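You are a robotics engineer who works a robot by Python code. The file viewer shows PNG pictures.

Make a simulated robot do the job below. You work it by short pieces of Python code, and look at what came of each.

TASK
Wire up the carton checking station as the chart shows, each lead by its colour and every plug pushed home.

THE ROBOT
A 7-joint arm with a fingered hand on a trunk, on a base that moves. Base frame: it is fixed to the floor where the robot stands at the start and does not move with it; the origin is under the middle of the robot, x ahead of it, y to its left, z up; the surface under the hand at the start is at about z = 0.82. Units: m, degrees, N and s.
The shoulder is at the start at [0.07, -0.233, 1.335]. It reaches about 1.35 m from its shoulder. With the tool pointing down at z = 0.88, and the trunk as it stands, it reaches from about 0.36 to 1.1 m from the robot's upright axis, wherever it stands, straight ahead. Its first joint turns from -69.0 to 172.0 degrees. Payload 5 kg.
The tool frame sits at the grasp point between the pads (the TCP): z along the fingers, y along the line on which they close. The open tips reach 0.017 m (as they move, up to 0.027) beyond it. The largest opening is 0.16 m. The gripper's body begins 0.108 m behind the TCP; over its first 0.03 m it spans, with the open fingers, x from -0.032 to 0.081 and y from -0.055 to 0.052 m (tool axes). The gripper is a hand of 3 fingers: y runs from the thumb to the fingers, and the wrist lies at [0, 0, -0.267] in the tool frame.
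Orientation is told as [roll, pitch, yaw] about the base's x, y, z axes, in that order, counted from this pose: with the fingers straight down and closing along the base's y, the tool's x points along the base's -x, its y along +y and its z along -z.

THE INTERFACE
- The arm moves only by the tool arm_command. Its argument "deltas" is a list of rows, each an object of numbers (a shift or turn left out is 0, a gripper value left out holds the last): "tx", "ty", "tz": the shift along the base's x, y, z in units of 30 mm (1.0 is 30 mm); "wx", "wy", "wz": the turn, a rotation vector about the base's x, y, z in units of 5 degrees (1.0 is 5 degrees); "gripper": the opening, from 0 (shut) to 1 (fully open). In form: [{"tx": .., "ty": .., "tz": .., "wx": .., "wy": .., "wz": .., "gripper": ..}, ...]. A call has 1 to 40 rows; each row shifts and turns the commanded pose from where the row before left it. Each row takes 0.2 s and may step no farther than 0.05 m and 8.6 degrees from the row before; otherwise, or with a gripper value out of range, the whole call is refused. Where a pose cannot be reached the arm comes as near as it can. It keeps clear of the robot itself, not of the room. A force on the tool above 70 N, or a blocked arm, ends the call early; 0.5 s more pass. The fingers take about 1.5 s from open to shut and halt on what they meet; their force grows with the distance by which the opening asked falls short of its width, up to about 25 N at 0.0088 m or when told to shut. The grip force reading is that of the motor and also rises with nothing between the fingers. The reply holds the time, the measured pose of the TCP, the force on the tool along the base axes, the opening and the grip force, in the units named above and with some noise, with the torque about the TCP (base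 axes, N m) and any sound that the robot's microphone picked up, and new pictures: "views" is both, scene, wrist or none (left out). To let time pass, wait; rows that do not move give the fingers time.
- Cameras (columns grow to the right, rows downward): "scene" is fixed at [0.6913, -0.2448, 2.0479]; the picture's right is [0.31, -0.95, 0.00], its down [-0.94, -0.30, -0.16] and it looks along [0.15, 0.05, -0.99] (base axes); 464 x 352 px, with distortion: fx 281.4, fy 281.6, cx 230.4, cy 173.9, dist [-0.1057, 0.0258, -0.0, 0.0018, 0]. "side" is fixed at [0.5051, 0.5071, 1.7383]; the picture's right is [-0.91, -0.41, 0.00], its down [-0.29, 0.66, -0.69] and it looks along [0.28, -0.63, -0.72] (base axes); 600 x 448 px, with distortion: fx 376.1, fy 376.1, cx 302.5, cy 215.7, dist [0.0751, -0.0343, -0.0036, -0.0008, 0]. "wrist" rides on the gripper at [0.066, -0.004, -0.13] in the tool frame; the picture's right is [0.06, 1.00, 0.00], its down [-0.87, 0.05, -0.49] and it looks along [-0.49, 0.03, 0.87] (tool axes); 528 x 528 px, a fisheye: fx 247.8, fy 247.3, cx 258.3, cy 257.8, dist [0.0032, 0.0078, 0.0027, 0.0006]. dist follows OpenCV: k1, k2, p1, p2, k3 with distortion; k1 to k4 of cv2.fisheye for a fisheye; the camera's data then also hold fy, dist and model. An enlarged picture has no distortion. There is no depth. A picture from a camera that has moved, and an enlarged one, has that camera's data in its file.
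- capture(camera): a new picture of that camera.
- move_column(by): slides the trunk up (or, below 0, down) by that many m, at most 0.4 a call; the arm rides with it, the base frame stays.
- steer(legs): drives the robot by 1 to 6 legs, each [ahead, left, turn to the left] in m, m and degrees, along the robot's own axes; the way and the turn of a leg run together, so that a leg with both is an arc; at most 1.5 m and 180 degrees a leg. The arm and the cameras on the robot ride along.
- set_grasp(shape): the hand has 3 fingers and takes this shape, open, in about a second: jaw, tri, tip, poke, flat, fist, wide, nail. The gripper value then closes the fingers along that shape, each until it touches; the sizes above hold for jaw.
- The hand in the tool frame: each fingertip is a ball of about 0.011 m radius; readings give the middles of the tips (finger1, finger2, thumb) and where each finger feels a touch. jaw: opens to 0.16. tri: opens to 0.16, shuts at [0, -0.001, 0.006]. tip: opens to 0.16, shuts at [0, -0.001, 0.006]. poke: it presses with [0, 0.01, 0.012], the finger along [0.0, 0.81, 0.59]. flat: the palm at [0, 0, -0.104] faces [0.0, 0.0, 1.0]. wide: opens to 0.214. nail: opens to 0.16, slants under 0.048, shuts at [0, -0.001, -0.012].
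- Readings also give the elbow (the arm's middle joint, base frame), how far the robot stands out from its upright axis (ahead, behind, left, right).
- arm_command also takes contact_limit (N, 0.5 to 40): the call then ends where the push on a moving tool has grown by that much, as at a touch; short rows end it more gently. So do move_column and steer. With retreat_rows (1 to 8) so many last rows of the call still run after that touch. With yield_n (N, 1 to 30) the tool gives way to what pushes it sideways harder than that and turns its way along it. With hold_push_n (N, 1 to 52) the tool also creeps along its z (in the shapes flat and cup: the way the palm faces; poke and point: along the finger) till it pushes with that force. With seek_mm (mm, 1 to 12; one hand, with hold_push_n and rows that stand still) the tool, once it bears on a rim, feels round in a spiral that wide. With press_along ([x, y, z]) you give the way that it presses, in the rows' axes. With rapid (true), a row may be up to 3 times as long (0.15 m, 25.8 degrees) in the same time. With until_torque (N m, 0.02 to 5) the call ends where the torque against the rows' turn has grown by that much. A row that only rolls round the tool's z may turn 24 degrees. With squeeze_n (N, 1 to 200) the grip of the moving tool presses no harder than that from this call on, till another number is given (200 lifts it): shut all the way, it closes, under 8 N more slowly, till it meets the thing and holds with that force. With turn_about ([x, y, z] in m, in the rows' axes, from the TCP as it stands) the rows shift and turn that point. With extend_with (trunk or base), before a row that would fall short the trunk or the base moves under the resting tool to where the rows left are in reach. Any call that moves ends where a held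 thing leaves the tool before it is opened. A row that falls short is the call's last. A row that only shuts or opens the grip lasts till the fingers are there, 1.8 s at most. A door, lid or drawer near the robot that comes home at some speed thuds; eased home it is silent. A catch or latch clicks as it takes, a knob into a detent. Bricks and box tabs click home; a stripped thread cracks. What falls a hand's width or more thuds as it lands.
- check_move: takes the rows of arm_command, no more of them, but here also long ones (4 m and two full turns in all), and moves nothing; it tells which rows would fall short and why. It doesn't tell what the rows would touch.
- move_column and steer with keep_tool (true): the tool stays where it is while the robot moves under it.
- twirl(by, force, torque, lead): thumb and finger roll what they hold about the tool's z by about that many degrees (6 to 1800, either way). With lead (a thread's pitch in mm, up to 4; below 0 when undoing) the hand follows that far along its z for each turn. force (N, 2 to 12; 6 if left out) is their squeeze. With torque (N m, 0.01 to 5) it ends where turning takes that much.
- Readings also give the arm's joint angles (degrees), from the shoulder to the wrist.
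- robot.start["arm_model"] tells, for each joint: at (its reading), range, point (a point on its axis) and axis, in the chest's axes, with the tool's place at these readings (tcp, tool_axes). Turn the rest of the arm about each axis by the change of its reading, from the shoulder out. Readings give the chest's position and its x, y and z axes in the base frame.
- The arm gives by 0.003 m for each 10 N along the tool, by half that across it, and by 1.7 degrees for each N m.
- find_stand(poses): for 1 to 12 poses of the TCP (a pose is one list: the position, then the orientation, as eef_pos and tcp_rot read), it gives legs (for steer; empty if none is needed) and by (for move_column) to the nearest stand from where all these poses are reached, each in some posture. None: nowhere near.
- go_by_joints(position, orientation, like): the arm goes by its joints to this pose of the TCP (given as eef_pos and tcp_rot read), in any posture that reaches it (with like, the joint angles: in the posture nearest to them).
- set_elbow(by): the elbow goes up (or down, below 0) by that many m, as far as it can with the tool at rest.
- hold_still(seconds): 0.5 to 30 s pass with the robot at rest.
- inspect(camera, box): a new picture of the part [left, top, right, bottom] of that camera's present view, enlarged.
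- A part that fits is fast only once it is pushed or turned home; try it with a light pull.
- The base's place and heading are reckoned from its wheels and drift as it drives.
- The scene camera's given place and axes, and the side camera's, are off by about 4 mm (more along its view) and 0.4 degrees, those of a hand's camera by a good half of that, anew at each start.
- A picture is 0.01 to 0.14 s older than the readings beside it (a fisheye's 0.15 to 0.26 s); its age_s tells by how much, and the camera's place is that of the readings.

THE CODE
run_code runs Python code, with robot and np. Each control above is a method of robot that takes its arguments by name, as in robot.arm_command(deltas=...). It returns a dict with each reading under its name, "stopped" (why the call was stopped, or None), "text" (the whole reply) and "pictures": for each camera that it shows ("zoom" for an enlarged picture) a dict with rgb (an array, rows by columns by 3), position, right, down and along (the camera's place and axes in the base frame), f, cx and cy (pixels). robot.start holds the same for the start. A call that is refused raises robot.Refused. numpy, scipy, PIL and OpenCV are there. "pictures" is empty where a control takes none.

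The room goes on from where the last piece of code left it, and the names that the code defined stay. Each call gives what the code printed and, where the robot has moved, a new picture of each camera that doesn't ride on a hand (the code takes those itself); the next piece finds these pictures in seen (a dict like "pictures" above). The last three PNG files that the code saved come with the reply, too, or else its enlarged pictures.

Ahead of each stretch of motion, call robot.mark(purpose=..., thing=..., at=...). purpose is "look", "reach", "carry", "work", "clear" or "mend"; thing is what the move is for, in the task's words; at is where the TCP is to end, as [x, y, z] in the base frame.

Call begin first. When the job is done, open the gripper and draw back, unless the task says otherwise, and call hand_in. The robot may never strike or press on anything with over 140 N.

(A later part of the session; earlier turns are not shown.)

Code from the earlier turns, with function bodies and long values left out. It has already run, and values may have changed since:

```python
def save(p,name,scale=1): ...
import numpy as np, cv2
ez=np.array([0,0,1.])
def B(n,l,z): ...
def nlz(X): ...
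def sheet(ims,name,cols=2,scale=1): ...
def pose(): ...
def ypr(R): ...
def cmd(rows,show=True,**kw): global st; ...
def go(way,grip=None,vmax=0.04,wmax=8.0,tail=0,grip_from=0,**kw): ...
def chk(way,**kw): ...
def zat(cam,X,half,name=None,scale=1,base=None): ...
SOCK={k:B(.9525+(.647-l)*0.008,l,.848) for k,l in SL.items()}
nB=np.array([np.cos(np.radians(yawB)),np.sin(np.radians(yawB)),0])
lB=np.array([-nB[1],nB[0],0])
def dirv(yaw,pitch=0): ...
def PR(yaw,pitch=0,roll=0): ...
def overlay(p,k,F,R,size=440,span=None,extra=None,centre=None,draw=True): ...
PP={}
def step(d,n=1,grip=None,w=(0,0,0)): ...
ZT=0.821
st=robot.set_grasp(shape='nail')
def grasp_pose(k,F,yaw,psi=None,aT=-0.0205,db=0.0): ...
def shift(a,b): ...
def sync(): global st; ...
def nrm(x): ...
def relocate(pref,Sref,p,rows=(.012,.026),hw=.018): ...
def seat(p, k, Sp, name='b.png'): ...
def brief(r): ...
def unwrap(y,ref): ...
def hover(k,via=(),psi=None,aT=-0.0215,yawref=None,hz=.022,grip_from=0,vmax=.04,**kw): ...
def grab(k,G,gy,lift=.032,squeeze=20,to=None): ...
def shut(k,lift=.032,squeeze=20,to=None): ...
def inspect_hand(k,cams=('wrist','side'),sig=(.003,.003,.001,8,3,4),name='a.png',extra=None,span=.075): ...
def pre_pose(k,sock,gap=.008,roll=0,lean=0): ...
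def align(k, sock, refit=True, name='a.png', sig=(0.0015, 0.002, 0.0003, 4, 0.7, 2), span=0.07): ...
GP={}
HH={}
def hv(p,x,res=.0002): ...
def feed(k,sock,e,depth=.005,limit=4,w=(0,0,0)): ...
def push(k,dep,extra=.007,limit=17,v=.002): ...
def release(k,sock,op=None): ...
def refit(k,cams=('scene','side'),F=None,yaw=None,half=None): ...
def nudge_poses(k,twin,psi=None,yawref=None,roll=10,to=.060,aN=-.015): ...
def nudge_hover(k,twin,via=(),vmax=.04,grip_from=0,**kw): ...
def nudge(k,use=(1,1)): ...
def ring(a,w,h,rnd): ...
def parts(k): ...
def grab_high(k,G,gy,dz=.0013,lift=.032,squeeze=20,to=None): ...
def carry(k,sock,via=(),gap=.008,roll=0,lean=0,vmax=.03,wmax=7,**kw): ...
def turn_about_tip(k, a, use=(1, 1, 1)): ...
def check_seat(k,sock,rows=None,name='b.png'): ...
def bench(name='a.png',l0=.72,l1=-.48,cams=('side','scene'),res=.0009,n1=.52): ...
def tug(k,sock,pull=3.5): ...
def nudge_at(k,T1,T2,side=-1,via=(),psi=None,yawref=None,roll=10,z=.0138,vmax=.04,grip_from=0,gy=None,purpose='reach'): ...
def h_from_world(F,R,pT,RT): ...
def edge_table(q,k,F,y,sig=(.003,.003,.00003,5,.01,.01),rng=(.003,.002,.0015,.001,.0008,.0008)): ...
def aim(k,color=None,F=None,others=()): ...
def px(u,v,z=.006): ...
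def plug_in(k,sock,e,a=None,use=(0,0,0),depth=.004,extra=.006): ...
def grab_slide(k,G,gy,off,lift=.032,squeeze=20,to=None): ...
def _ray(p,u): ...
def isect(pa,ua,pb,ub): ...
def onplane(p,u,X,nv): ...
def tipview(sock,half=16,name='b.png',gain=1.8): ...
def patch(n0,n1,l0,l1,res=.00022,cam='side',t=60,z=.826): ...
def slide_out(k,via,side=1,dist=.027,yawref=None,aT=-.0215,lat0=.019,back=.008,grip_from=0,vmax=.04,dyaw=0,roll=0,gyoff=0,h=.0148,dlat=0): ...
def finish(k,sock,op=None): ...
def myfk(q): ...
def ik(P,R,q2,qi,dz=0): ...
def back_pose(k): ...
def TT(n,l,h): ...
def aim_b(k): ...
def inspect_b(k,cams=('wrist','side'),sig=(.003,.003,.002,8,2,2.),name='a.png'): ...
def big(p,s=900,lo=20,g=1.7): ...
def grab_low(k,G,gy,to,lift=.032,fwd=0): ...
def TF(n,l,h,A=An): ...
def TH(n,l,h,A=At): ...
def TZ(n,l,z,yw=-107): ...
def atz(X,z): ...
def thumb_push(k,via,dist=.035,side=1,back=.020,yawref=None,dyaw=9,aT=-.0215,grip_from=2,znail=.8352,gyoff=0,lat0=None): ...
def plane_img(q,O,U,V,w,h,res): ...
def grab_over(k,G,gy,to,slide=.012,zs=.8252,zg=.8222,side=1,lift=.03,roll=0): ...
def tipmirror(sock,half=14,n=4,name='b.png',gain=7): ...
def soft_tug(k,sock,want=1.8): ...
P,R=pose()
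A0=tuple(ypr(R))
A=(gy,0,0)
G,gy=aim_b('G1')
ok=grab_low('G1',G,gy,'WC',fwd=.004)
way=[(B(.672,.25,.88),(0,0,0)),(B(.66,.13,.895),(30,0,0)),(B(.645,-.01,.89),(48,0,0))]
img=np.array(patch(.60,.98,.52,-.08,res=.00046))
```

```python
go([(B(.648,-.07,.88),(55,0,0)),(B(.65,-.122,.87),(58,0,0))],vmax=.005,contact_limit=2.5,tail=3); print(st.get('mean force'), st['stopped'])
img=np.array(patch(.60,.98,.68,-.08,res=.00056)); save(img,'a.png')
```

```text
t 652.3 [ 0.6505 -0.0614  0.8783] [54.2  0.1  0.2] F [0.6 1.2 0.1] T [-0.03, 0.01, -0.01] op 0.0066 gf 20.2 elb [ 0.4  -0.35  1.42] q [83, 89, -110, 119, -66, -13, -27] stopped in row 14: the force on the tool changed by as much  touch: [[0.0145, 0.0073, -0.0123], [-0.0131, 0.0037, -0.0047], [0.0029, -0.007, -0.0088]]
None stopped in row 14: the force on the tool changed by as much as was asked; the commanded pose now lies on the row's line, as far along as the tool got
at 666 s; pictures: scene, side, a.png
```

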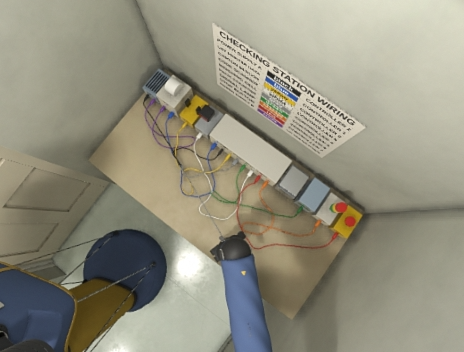

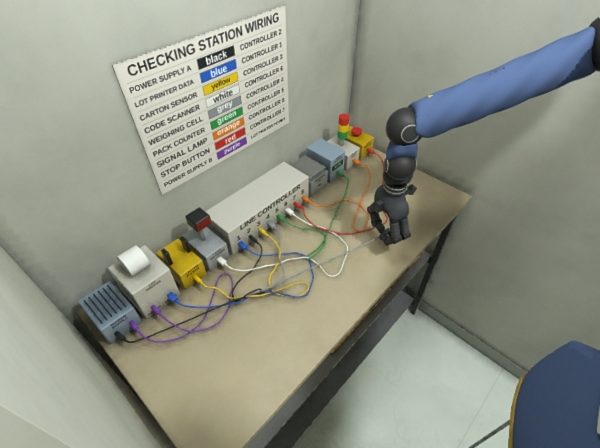

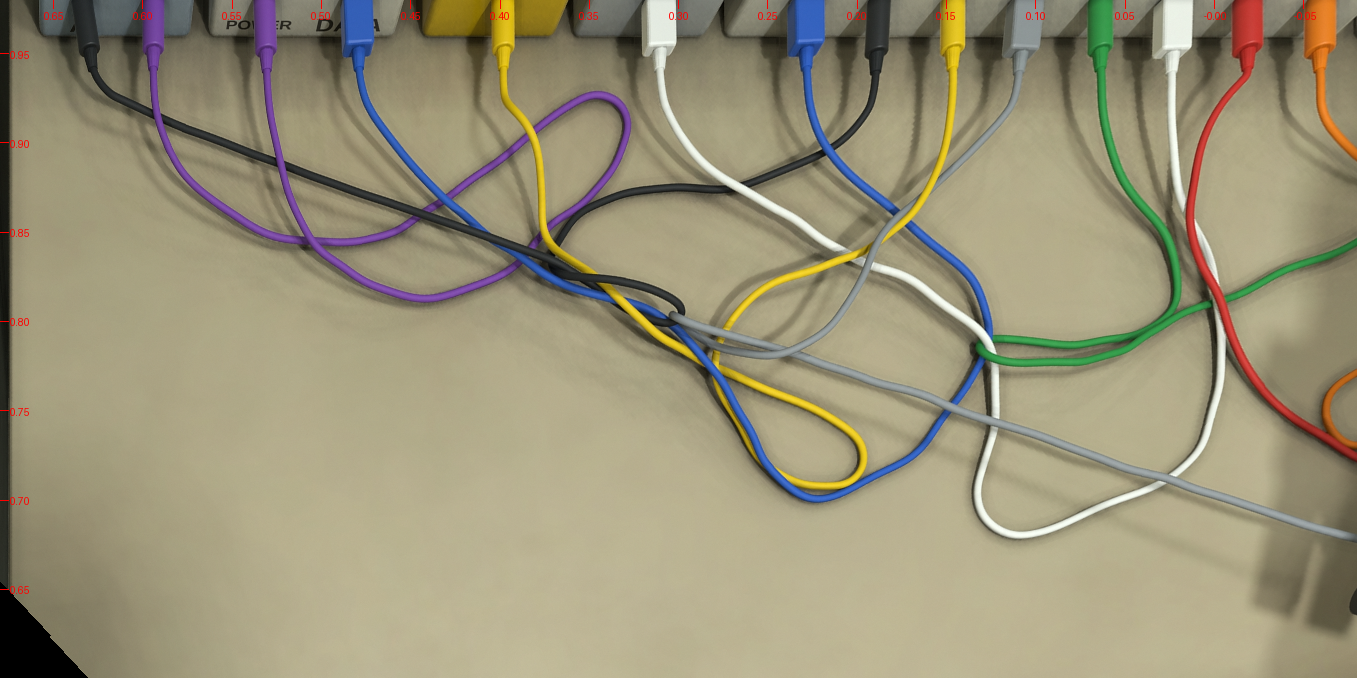

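```python
p=zat('side',B(.81,.32,.83),30); save(big(p,1200,10,1.5),'a.png')
p=zat('scene',B(.81,.32,.83),22); save(big(p,1100,10,1.3),'b.png')
p=zat('side',B(.94,.62,.85),24); p2=zat('scene',B(.94,.62,.85),16); sheet([big(p,700,10,1.5),big(p2,700,10,1.4)],'c.png')
```

```text
at 671 s; pictures: a.png, b.png, c.png
```

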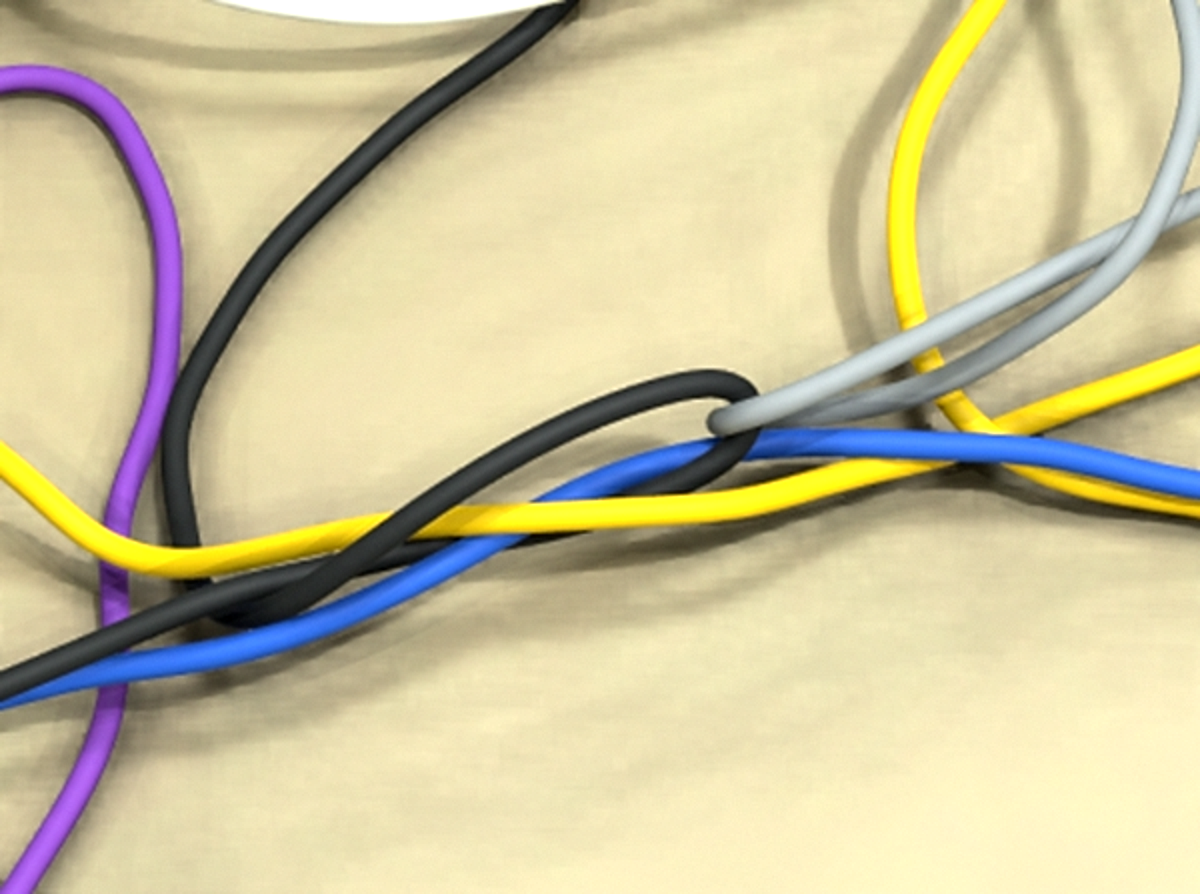

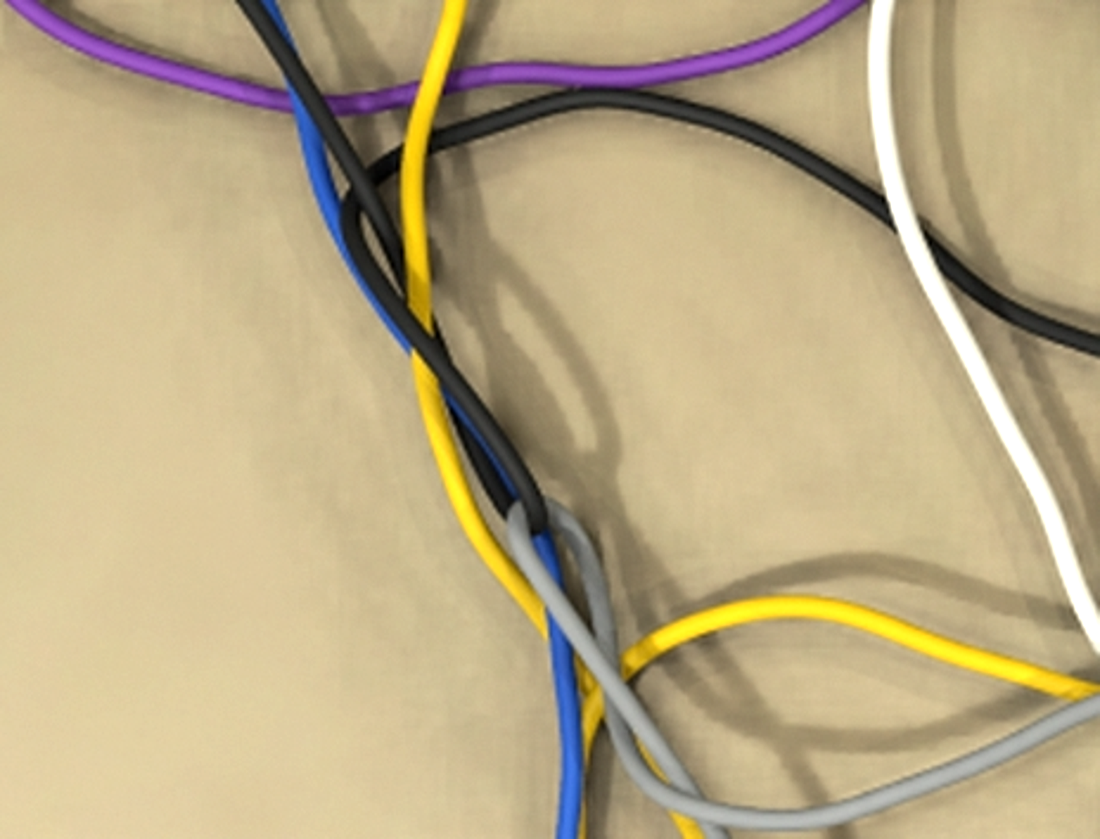

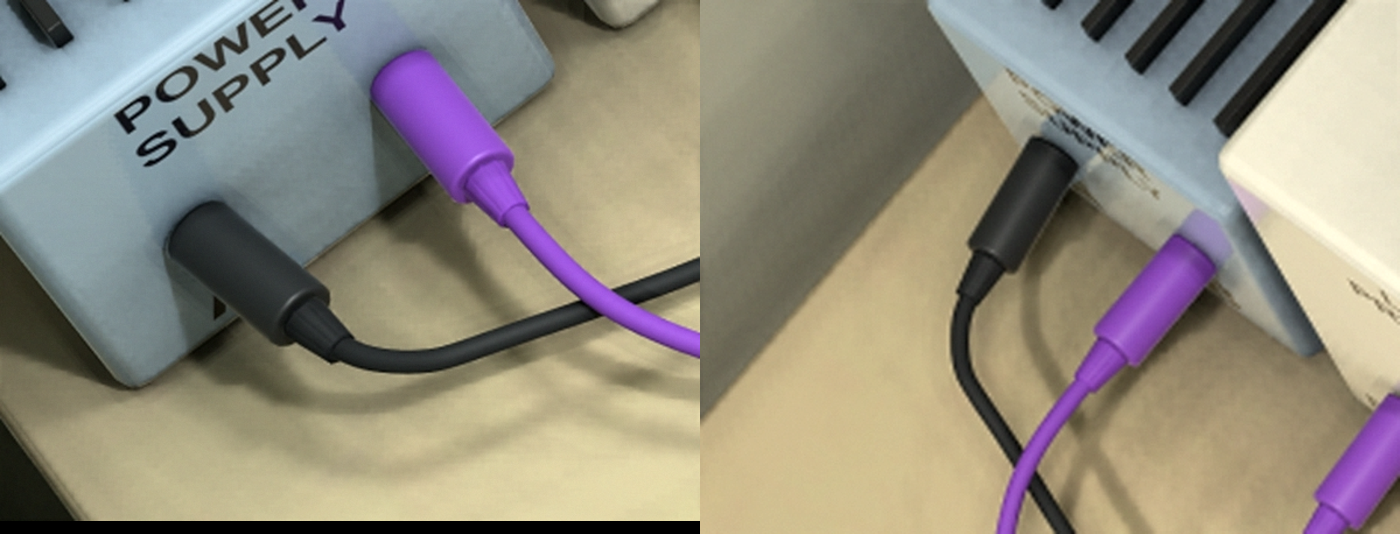

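```python
S=B(.637,-.034,.8198); robot.mark(purpose='carry',thing='grey plug, set down to grip it from behind',at=S.tolist())
sync(); go([(B(.643,-.04,.85),(62,0,0)),(atz(S,.829),(66,0,0))],vmax=.015,tail=1); sync()
go([(S,(66,0,0))],vmax=.004,contact_limit=3,tail=1); sync()
print(st['fingertips']); p=zat('wrist',pose()[0],120); save(big(p,700,0,1.3),'b.png')
if pose()[0][2]<.8215:
    robot.mark(purpose='clear',thing='grey lead plug',at=atz(S,.85).tolist())
    cmd([dict(gripper=.025/.16)])
    p=zat('wrist',pose()[0],120); save(big(p,700,0,1.3),'a.png')
```

```text
t 673.5 [ 0.6367 -0.0354  0.8281] [66.1 -0.1 -0.1] F [-0.2  1.1 -0.6] T [-0.01, 0.01, -0.02] op 0.0066 gf 20.0 elb [ 0.43 -0.34  1.41] q [78, 85, -112, 118, -60, -17, -37]  touch: [[0.0144, 0.0081, -0.0119], [-0.0122, 0.0035, -0.0032], [0.0022, -0.0073, -0.0082]]
t 675.0 [ 0.6354 -0.0348  0.8219] [66.1 -0.1 -0.1] F [-0.1 -0.6  1.7] T [0.04, 0.01, -0.01] op 0.0062 gf 19.4 elb [ 0.43 -0.33  1.4 ] q [77, 84, -112, 118, -59, -17, -37] stopped in row 5: the force on the tool changed by as much a touch: [[0.0138, 0.0081, -0.0122], [-0.0121, 0.0034, -0.0041], [0.0019, -0.0069, -0.0093]]
[[0.0149, 0.0151, -0.0103], [-0.015, 0.0127, -0.0114], [-0.0001, -0.0166, -0.0133]]
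t 676.2 [ 0.6353 -0.0348  0.8215] [66.1 -0.1 -0.1] F [ 0.2 -0.1  0.3] T [-0.01, -0.01, -0.04] op 0.0253 gf 0.0 elb [ 0.43 -0.33  1.4 ] q [77, 84, -112, 118, -58, -17, -37]
at 676 s; pictures: scene, side, b.png, a.png
```

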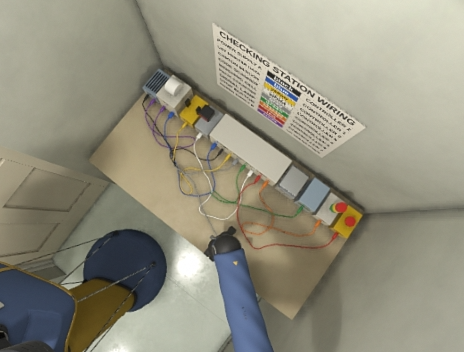

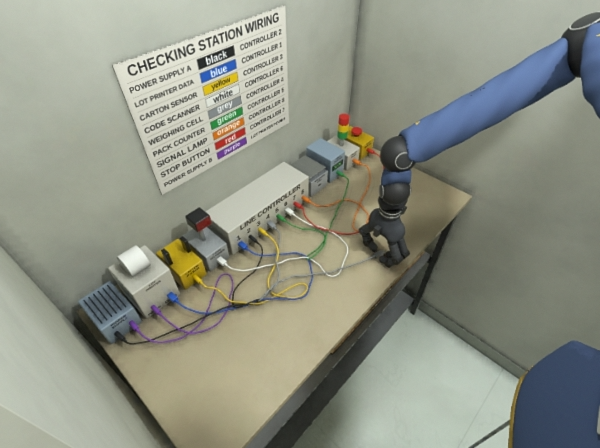

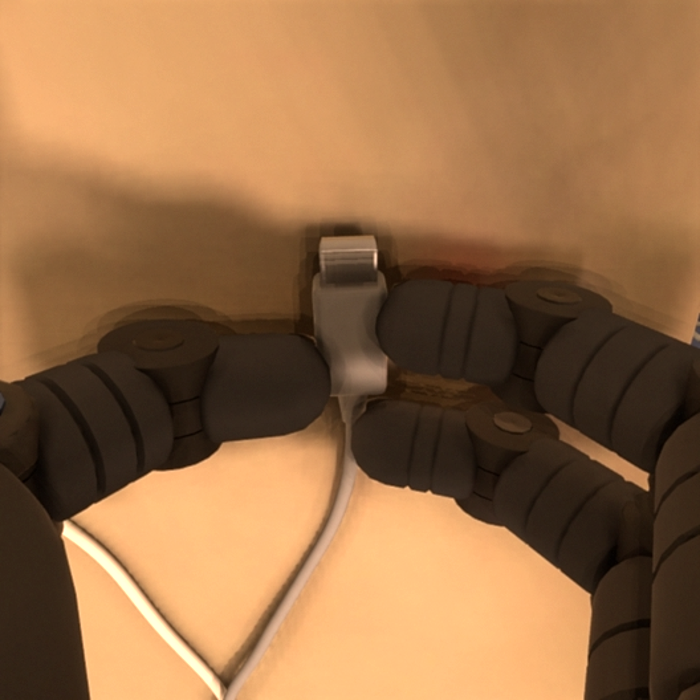

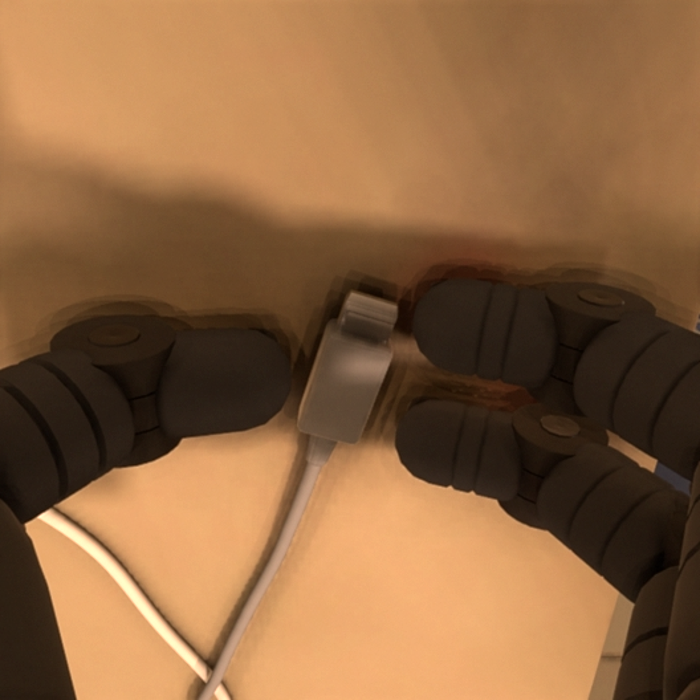

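```python
sync(); P,R=pose()
def hit(p,uv,z):
    q=p; d=q['along']+q['right']*((uv[0]-q['cx'])/q['f'])+q['down']*((uv[1]-q['cy'])/q['f']); d=np.array(d); o=np.array(q['position']); return o+d*((z-o[2])/d[2])
p=zat('wrist',P,120); p={k:(np.array(v) if k in('along','right','down','position') else v) for k,v in p.items()}; s=p['rgb'].shape[1]/700
Fr=hit(p,(361*s,338*s),ZT+.0095); Bk=hit(p,(329*s,437*s),ZT+.0095); d=Fr-Bk; y=np.degrees(np.arctan2(d[1],d[0])); print(nlz(Fr),nlz(Bk),y)
PP['G1']=(atz(Fr,ZT+.00475),y); aim('G1',color=False)
G,gy=grasp_pose('G1',*PP['G1'],*GP['G1']); gy=unwrap(gy,-100); print(nlz(G),gy)
way=[(atz(P,.845),(64,0,0)),(atz((P+G)/2,.856),(-20,0,0)),(G+ez*.023,(gy,0,0))]; chk(way)
```

```text
[ 0.633  -0.0465  0.8305] [ 0.6409 -0.0206  0.8305] -126.28534341404719
plug [ 0.632  -0.0454  0.8257] -128.1 moved [-0.8 -1.3] hand err a,b,z [13.2  1.1 -1. ] yaw err -175.9
[ 0.6386 -0.0219  0.8215] -118.05863544900996
25 rows; every row is in reach
at 676 s; pictures: scene, side, a.png
```

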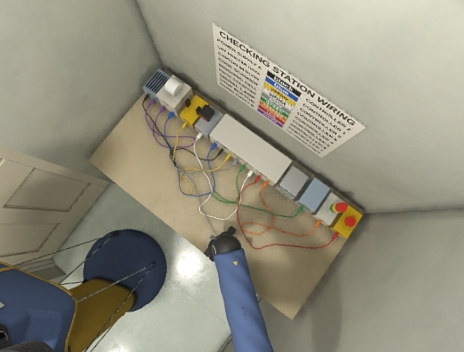

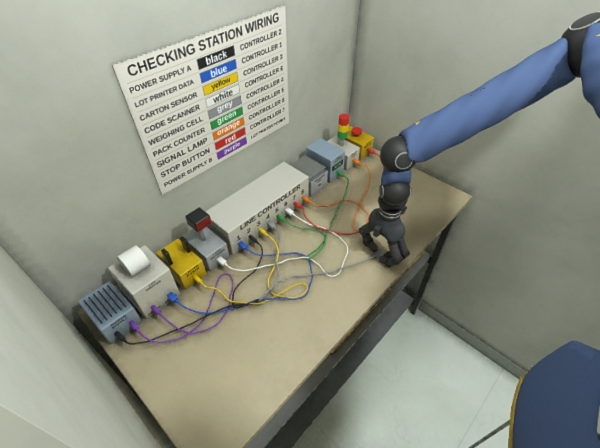

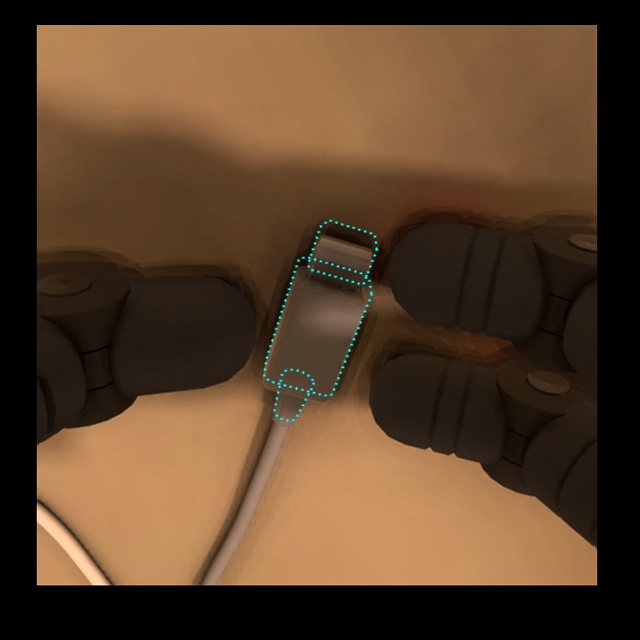

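```python
robot.mark(purpose='reach',thing='grey lead plug',at=G.tolist())
way=[(atz(P,.846),(66,0,0)),(atz((P+G)/2,.858),(-20,0,0)),(G+ez*.026,(gy,0,0))]
go(way,grip=.024,vmax=.02,tail=2)
G,gy=aim('G1',color=False)
p=zat('side',PP['G1'][0],22); save(overlay(p,'G1',PP['G1'][0],PR(PP['G1'][1]),size=700,span=.09),'b.png')
```

```text
t 681.7 [ 0.6394 -0.0221  0.8483] [-118.     0.    -0.2] F [-0.1  0.1 -0.2] T [-0.02, 0.01, 0.04] op 0.0249 gf 0.1 elb [ 0.43 -0.33  1.4 ] q [72, 84, -103, 119, -64, -16, 149] 
plug [ 0.632  -0.0436  0.8257] -127.9 moved [-1.7 -0.6] hand err a,b,z [ 1.5  0.5 26.6] yaw err -0.1
at 682 s; pictures: scene, side, a.png, b.png
```

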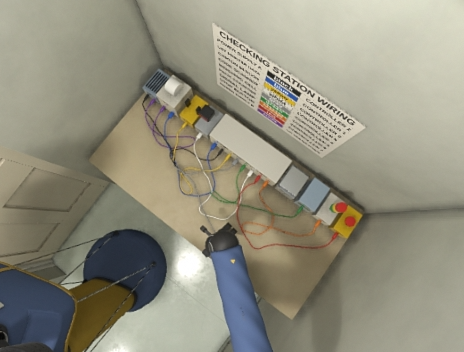

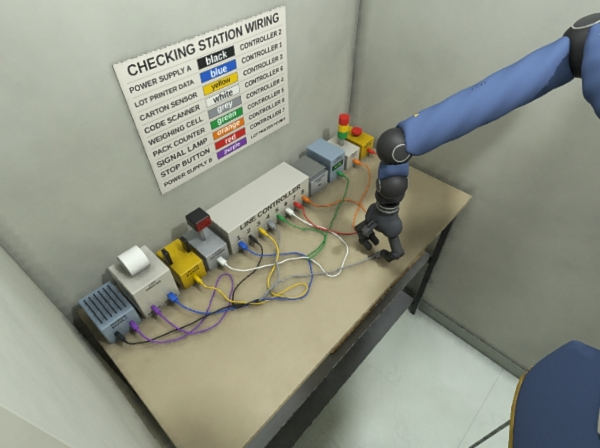

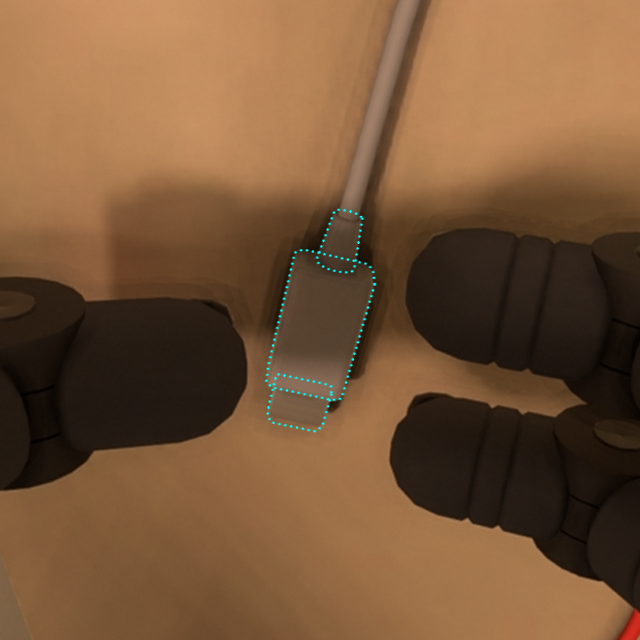

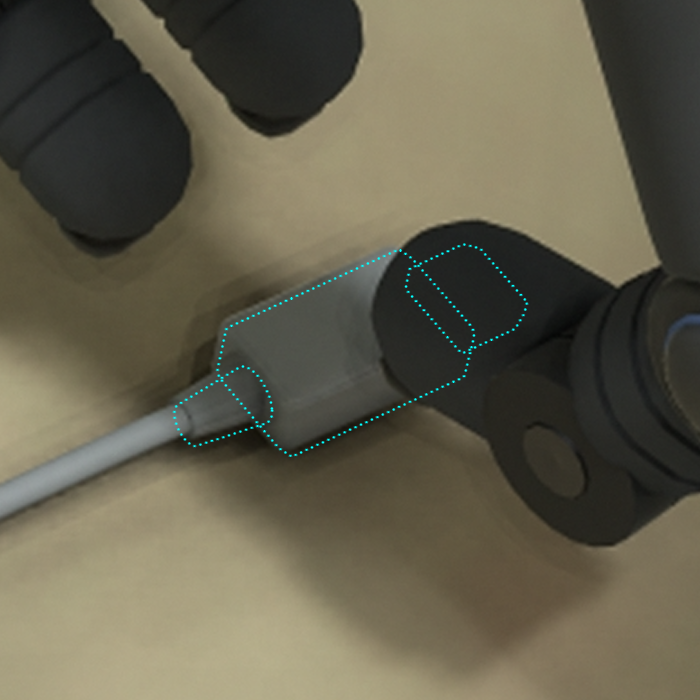

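```python
ok=grab_low('G1',G,gy,'WC',fwd=-.0005)
if ok:
    HH['G1']=np.array([-.023,-.0026,-.0083,7.5,1,-.5]); inspect_hand('G1',cams=('wrist',),sig=(.003,.003,.002,8,.25,1)); print(st['fingertips'])
    img=np.array(patch(.60,.98,.68,-.08,res=.00056)); save(img,'b.png')
```

```text
t 683.4 [ 0.6384 -0.0205  0.8189] [-118.    -0.2    0.2] F [ 0.7 -0.2 -0.5] T [0.0, 0.02, 0.03] op 0.0249 gf 0.0 elb [ 0.44 -0.33  1.4 ] q [73, 83, -108, 118, -60, -18, 148] 
t 684.3 [ 0.6404 -0.019   0.8181] [-118.    -0.1    0.3] F [-0.2  0.1  0.3] T [0.01, 0.04, -0.01] op 0.0249 gf 0.1 elb [ 0.44 -0.33  1.4 ] q [73, 83, -108, 118, -59, -18, 148]  touch: [[0.0144, 0.0202, -0.001], -, [0.0003, -0.0243, -0.0018]]
t 685.8 [ 0.6408 -0.019   0.8183] [-118.    -0.1    0.3] F [ 0.6 -0.1  3.1] T [0.02, 0.0, 0.0] op 0.0095 gf 5.4 elb [ 0.44 -0.33  1.4 ] q [73, 83, -108, 118, -59, -18, 148]  touch: [[0.0141, 0.0085, -0.0038], [-0.0138, 0.0073, -0.0105], [-0.0009, -0.0097, -0.0098]]
t 686.6 [ 0.6377 -0.0198  0.8332] [-118.    -0.1    0.3] F [-0.7  0.1 -0.1] T [-0.02, -0.01, -0.01] op 0.009 gf 5.0 elb [ 0.43 -0.33  1.4 ] q [74, 84, -107, 119, -61, -18, 149]  touch: [[0.0135, 0.0037, -0.008], [-0.0145, 0.0068, -0.0123], [-0.0011, -0.0085, -0.0132]]
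t 687.6 [ 0.6384 -0.0205  0.8485] [-118.    -0.1    0.2] F [ 0.2 -0.8  1.6] T [0.0, 0.0, -0.04] op 0.0066 gf 20.1 elb [ 0.43 -0.34  1.41] q [74, 84, -106, 120, -63, -17, 149]  touch: [[0.0124, 0.004, -0.0082], [-0.014, 0.0072, -0.012], [-0.0025, -0.0078, -0.0101]]
[[0.015, 0.012, -0.0122], [-0.0147, 0.0149, -0.0121], [0.0001, -0.0169, -0.0125]]
hand fit F [-25.9  -2.5  -5.8] psi,pitch,roll [ 6.5  0.9 -0.3] tip [-35.8  -3.7  -5.9] +- [0.5 0.1 0.8] [0.3 0.2 0.9]
[[0.015, 0.012, -0.0122], [-0.0147, 0.0149, -0.0121], [0.0001, -0.0169, -0.0125]]
at 688 s; pictures: scene, side, a.png, b.png
```

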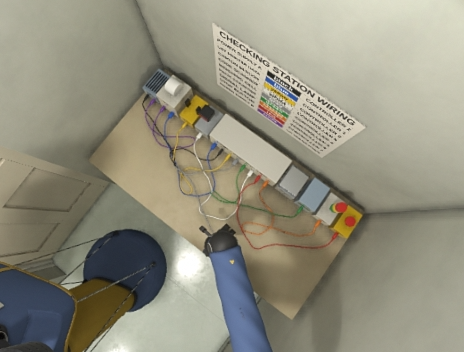

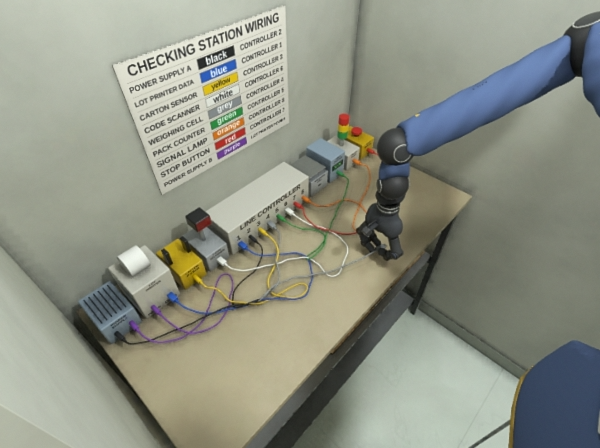

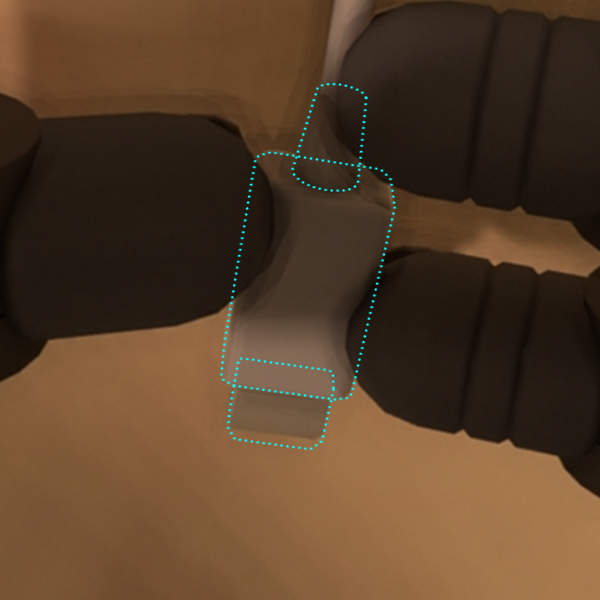

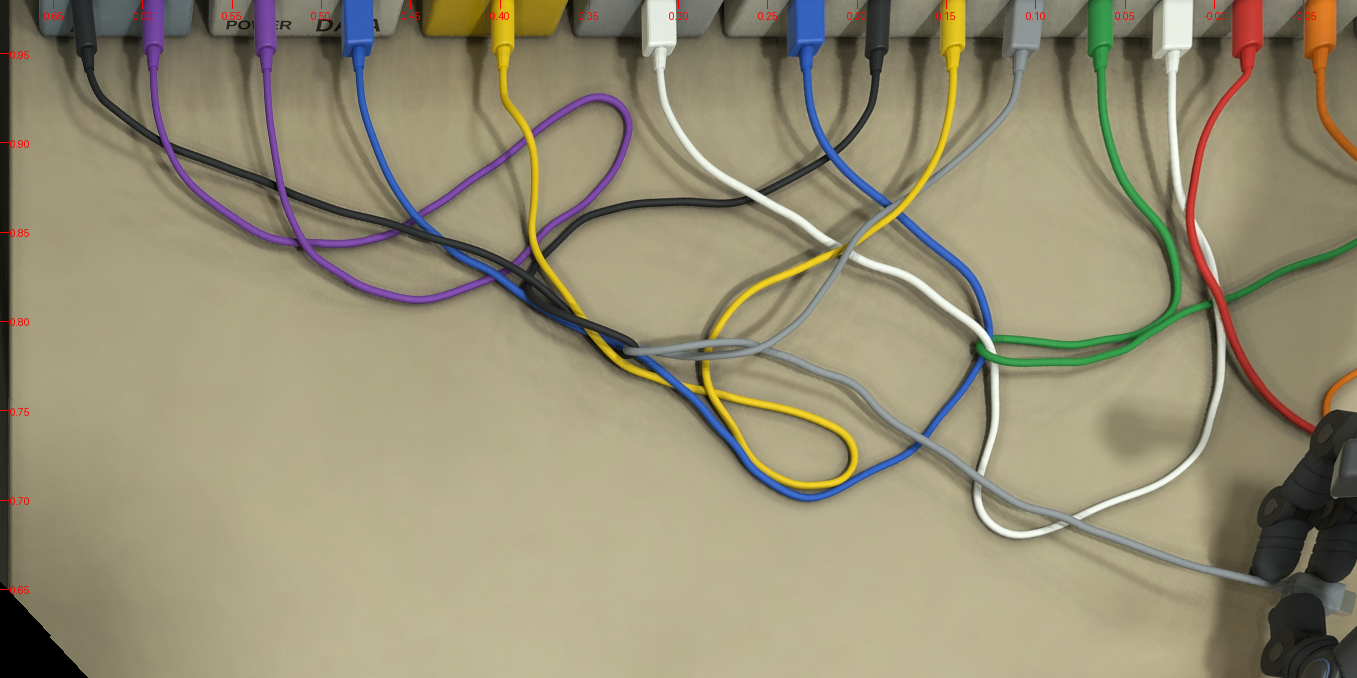

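```python
robot.mark(purpose='carry',thing='grey plug to WEIGHING CELL',at=(SOCK['WC']-nB*.04).tolist())
way=[(B(.70,-.04,.872),(-114,-3,0)),(B(.79,-.062,.874),(-106,-3,0)),(B(.828,-.085,.868),(-103,-3,0))]
chk(way+[(B(.832,-.20,.868),(-103,-3,0))])
go(way,vmax=.022,tail=1); sync()
go([(B(.832,-.145,.868),(-103,-3,0))],vmax=.005,contact_limit=5,tail=3); print(st.get('mean force'),st['stopped'])
img=np.array(patch(.68,.98,.68,-.12,res=.00058,t=90)); save(img,'a.png')
```

```text
10 rows; every row is in reach
t 690.2 [ 0.8274 -0.085   0.8675] [-103.1   -3.3   -0. ] F [-0.2  0.9 -0.5] T [0.0, -0.01, 0.01] op 0.0068 gf 20.0 elb [ 0.5  -0.29  1.4 ] q [78, 76, -101, 94, -70, -8, 122]  touch: [[0.0133, 0.0044, -0.0085], [-0.0137, 0.0072, -0.0117], [-0.0016, -0.0078, -0.0103]]
t 693.8 [ 0.8314 -0.1453  0.8682] [-102.7   -3.1    0.2] F [-0.   2.2 -0.5] T [-0.05, -0.02, 0.02] op 0.0064 gf 19.8 elb [ 0.47 -0.3   1.4 ] q [77, 79, -100, 91, -68, -6, 114]  touch: [[0.0122, 0.0042, -0.0069], [-0.0134, 0.0063, -0.0119], [-0.0034, -0.0077, -0.0093]]
[0.73, 2.12, -0.51] None
at 694 s; pictures: scene, side, a.png
```

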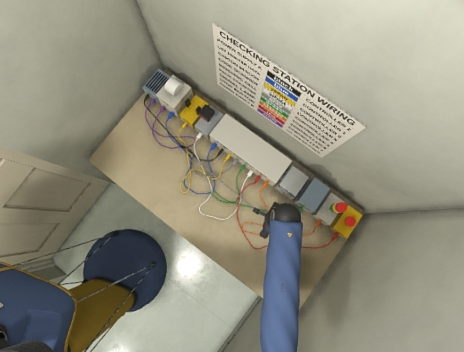

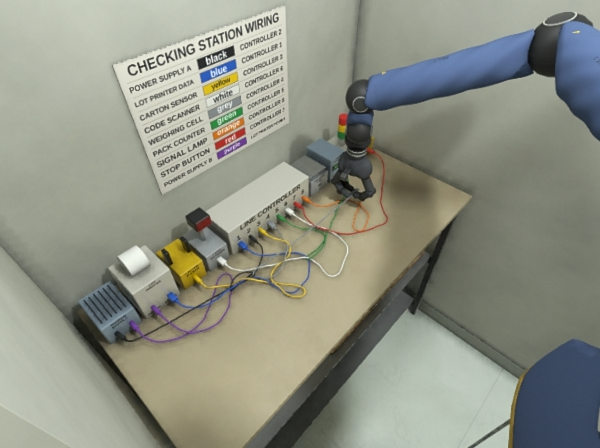

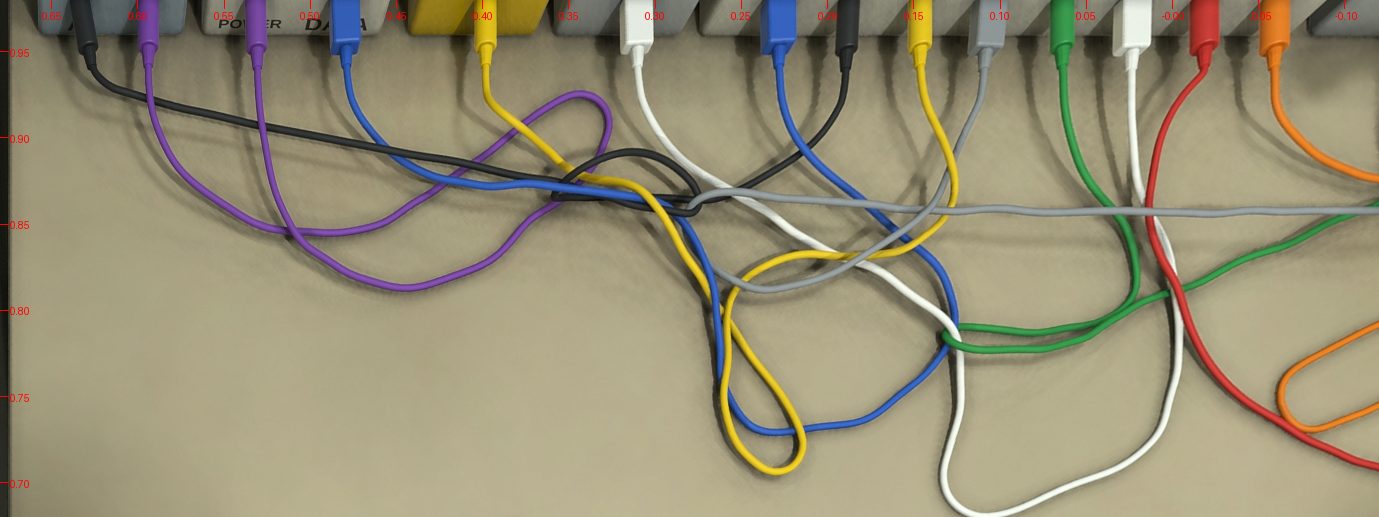

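```python
go([(B(.832,-.195,.868),(-103,-3,0))],vmax=.004,contact_limit=3.5,tail=3); print(st.get('mean force'),st['stopped'])
img=np.array(patch(.68,.98,.68,-.12,res=.00058,t=90)); save(img,'a.png')
p=zat('side',B(.94,.62,.85),24); save(big(p,600,10,1.5),'b.png')
```

```text
t 697.4 [ 0.834  -0.1932  0.8693] [-103.1   -2.5    0. ] F [-0.1  2.8 -0.1] T [0.01, 0.02, -0.01] op 0.0064 gf 19.9 elb [ 0.47 -0.31  1.41] q [78, 80, -101, 87, -67, -4, 110]  touch: [[0.0129, 0.004, -0.0071], [-0.0141, 0.0061, -0.0121], [-0.0028, -0.0082, -0.0098]]
[0.82, 2.73, -0.13] None
at 698 s; pictures: scene, side, a.png, b.png
```

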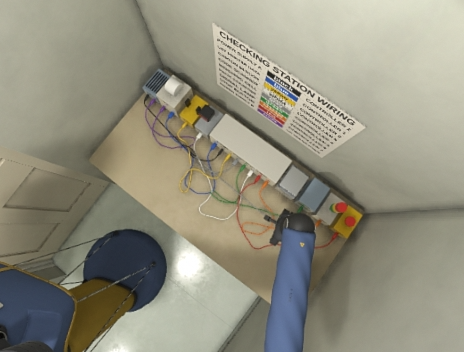

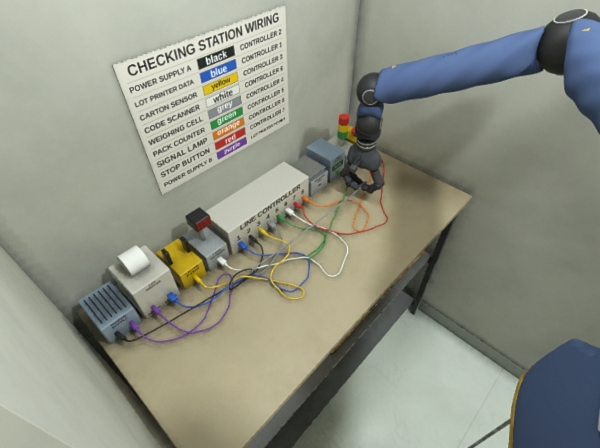

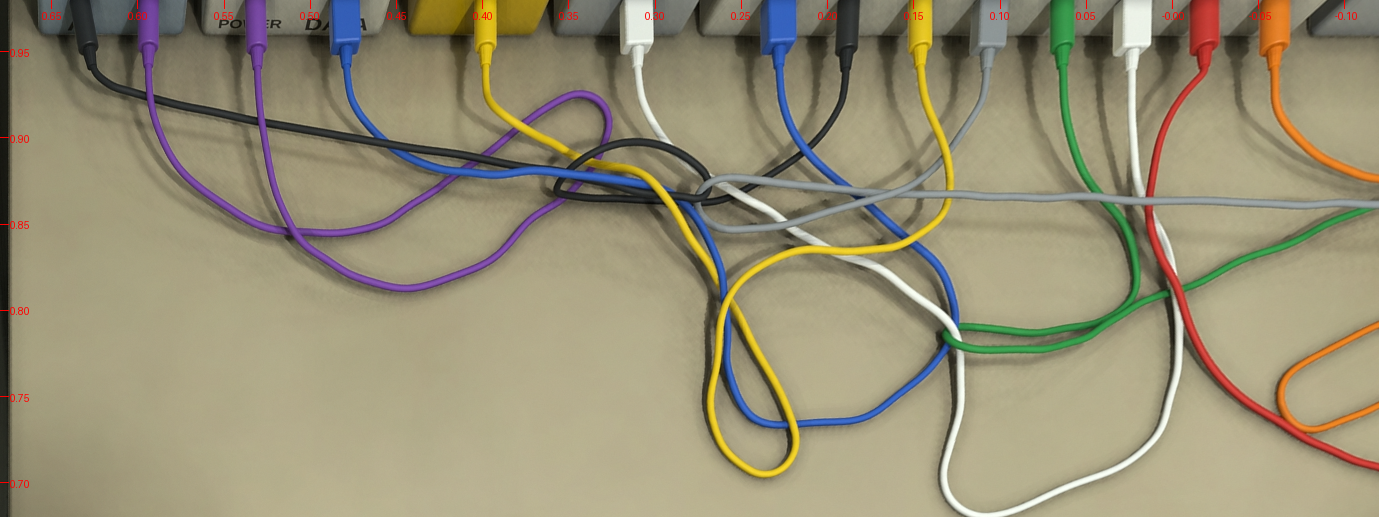

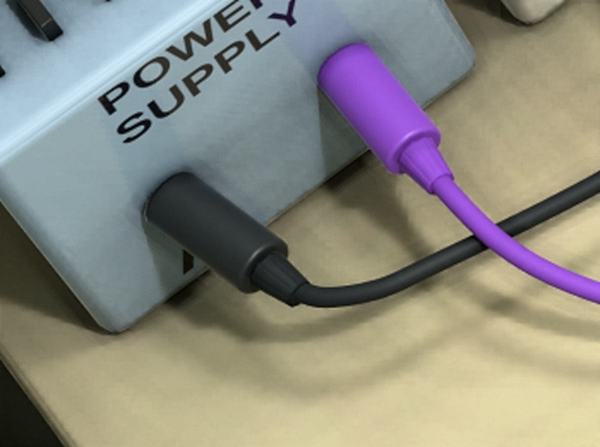

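```python
inspect_hand('G1',cams=('wrist',),sig=(.003,.003,.002,8,1.5,1),name='c.png')
P,A=pre_pose('G1','WC',.010,0,0); print(nlz(P),A)
e,a=carry('G1','WC',via=[(B(.84,-.155,.868),(-85,-2,0)),(B(.865,-.132,.864),(-40,0,0))],gap=.010,roll=0,vmax=.015)
print(e,a,st.get('mean force'))
p=zat('side',B(.94,.62,.85),24); save(big(p,600,10,1.5),'b.png')
```

```text
hand fit F [-25.5  -2.3  -5.5] psi,pitch,roll [ 5.2 -0.8 -0. ] tip [-35.4  -3.2  -5.4] +- [0.6 0.1 0.8] [0.3 1.  0.9]
[ 0.9153 -0.1262  0.8467] [-13.9731  -0.7601  -0.0353]
to [ 0.9153 -0.1262  0.8467] [-14.   -0.8  -0. ]
t 701.0 [ 0.9128 -0.1265  0.846 ] [-13.7  -1.    0. ] F [0.2 0.2 0.1] T [0.02, -0.04, -0.04] op 0.0064 gf 19.9 elb [ 0.54 -0.26  1.39] q [81, 71, -106, 79, -64, 1, 22]  touch: [[0.0116, 0.0041, -0.005], [-0.0143, 0.0069, -0.0121], [-0.0026, -0.0078, -0.009]]
hand fit F [-25.9  -2.5  -5.7] psi,pitch,roll [ 5.6 -1.1 -0.9] tip [-35.8  -3.5  -5.5] +- [0.3 0.1 0.3] [0.3 0.6 1.4]
socket seen off by [-0.  -0.   0.5] size [13.   5.2]
tip-socket n,l,z [-12.3  -0.6  -0.8] yaw,pitch,roll -0.2 -0.1 -0.8
[-0.0123 -0.0006 -0.0008] [-0.2287 -0.111  -0.7971] [0.27, 0.11, 0.09]
at 701 s; pictures: scene, side, c.png, a.png, b.png
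```

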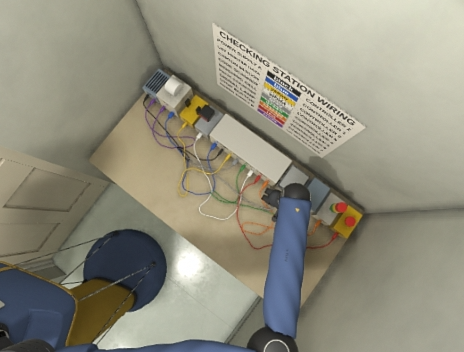

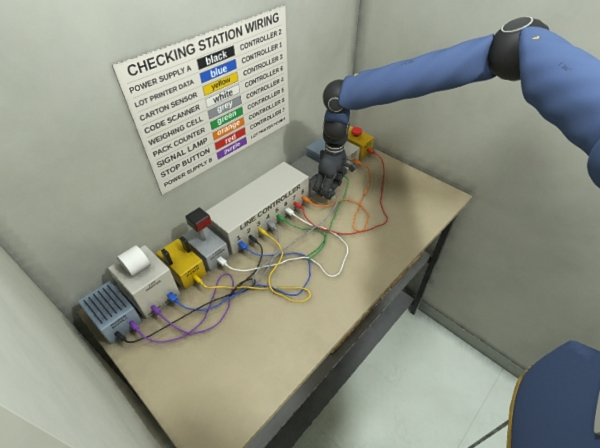

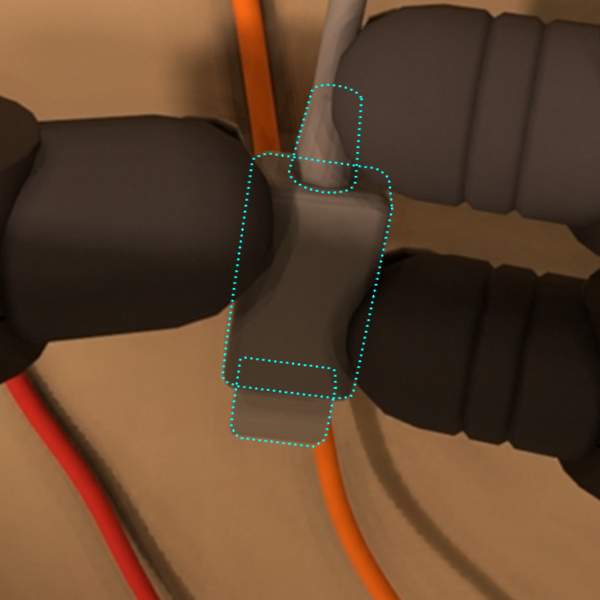

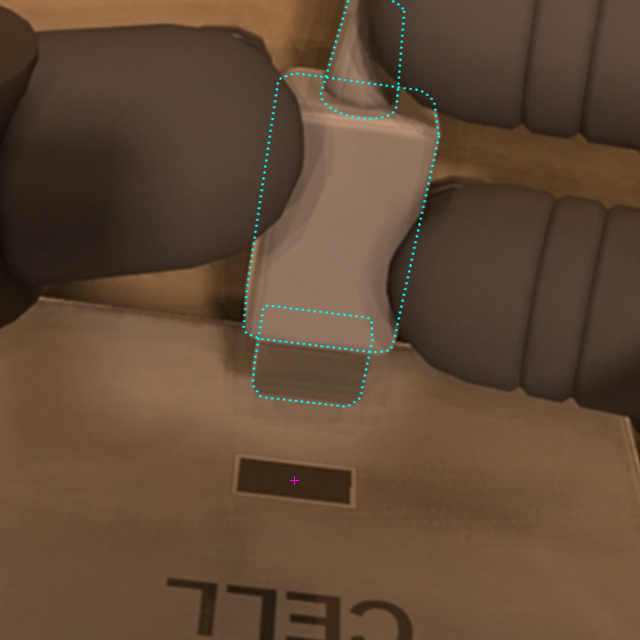

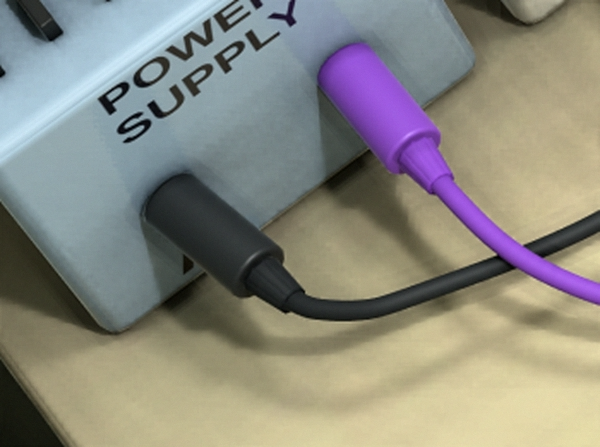

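```python
robot.mark(purpose='work',thing='grey plug into WEIGHING CELL',at=(pose()[0]+nB*.022).tolist())
cmd(step(nB*.0065+lB*.0004+ez*.0004,3)+[{},{}],contact_limit=4); sync()
tipview('WC',half=20,name='a.png'); tipmirror('WC',half=20,n=3,gain=6)
```

```text
t 702.2 [ 0.9213 -0.1258  0.8452] [-13.9  -1.    0. ] F [-0.6 -0.1 -0.6] T [0.0, 0.0, -0.01] op 0.0064 gf 20.2 elb [ 0.55 -0.25  1.39] q [81, 70, -106, 77, -64, 1, 22]  touch: [[0.0118, 0.0045, -0.0048], [-0.0141, 0.0079, -0.0119], [-0.0033, -0.008, -0.0088]]
n [-3.35 18.75] l [24.83  2.94] z [-0.88 17.14]
at 702 s; pictures: scene, side, a.png, b.png
```

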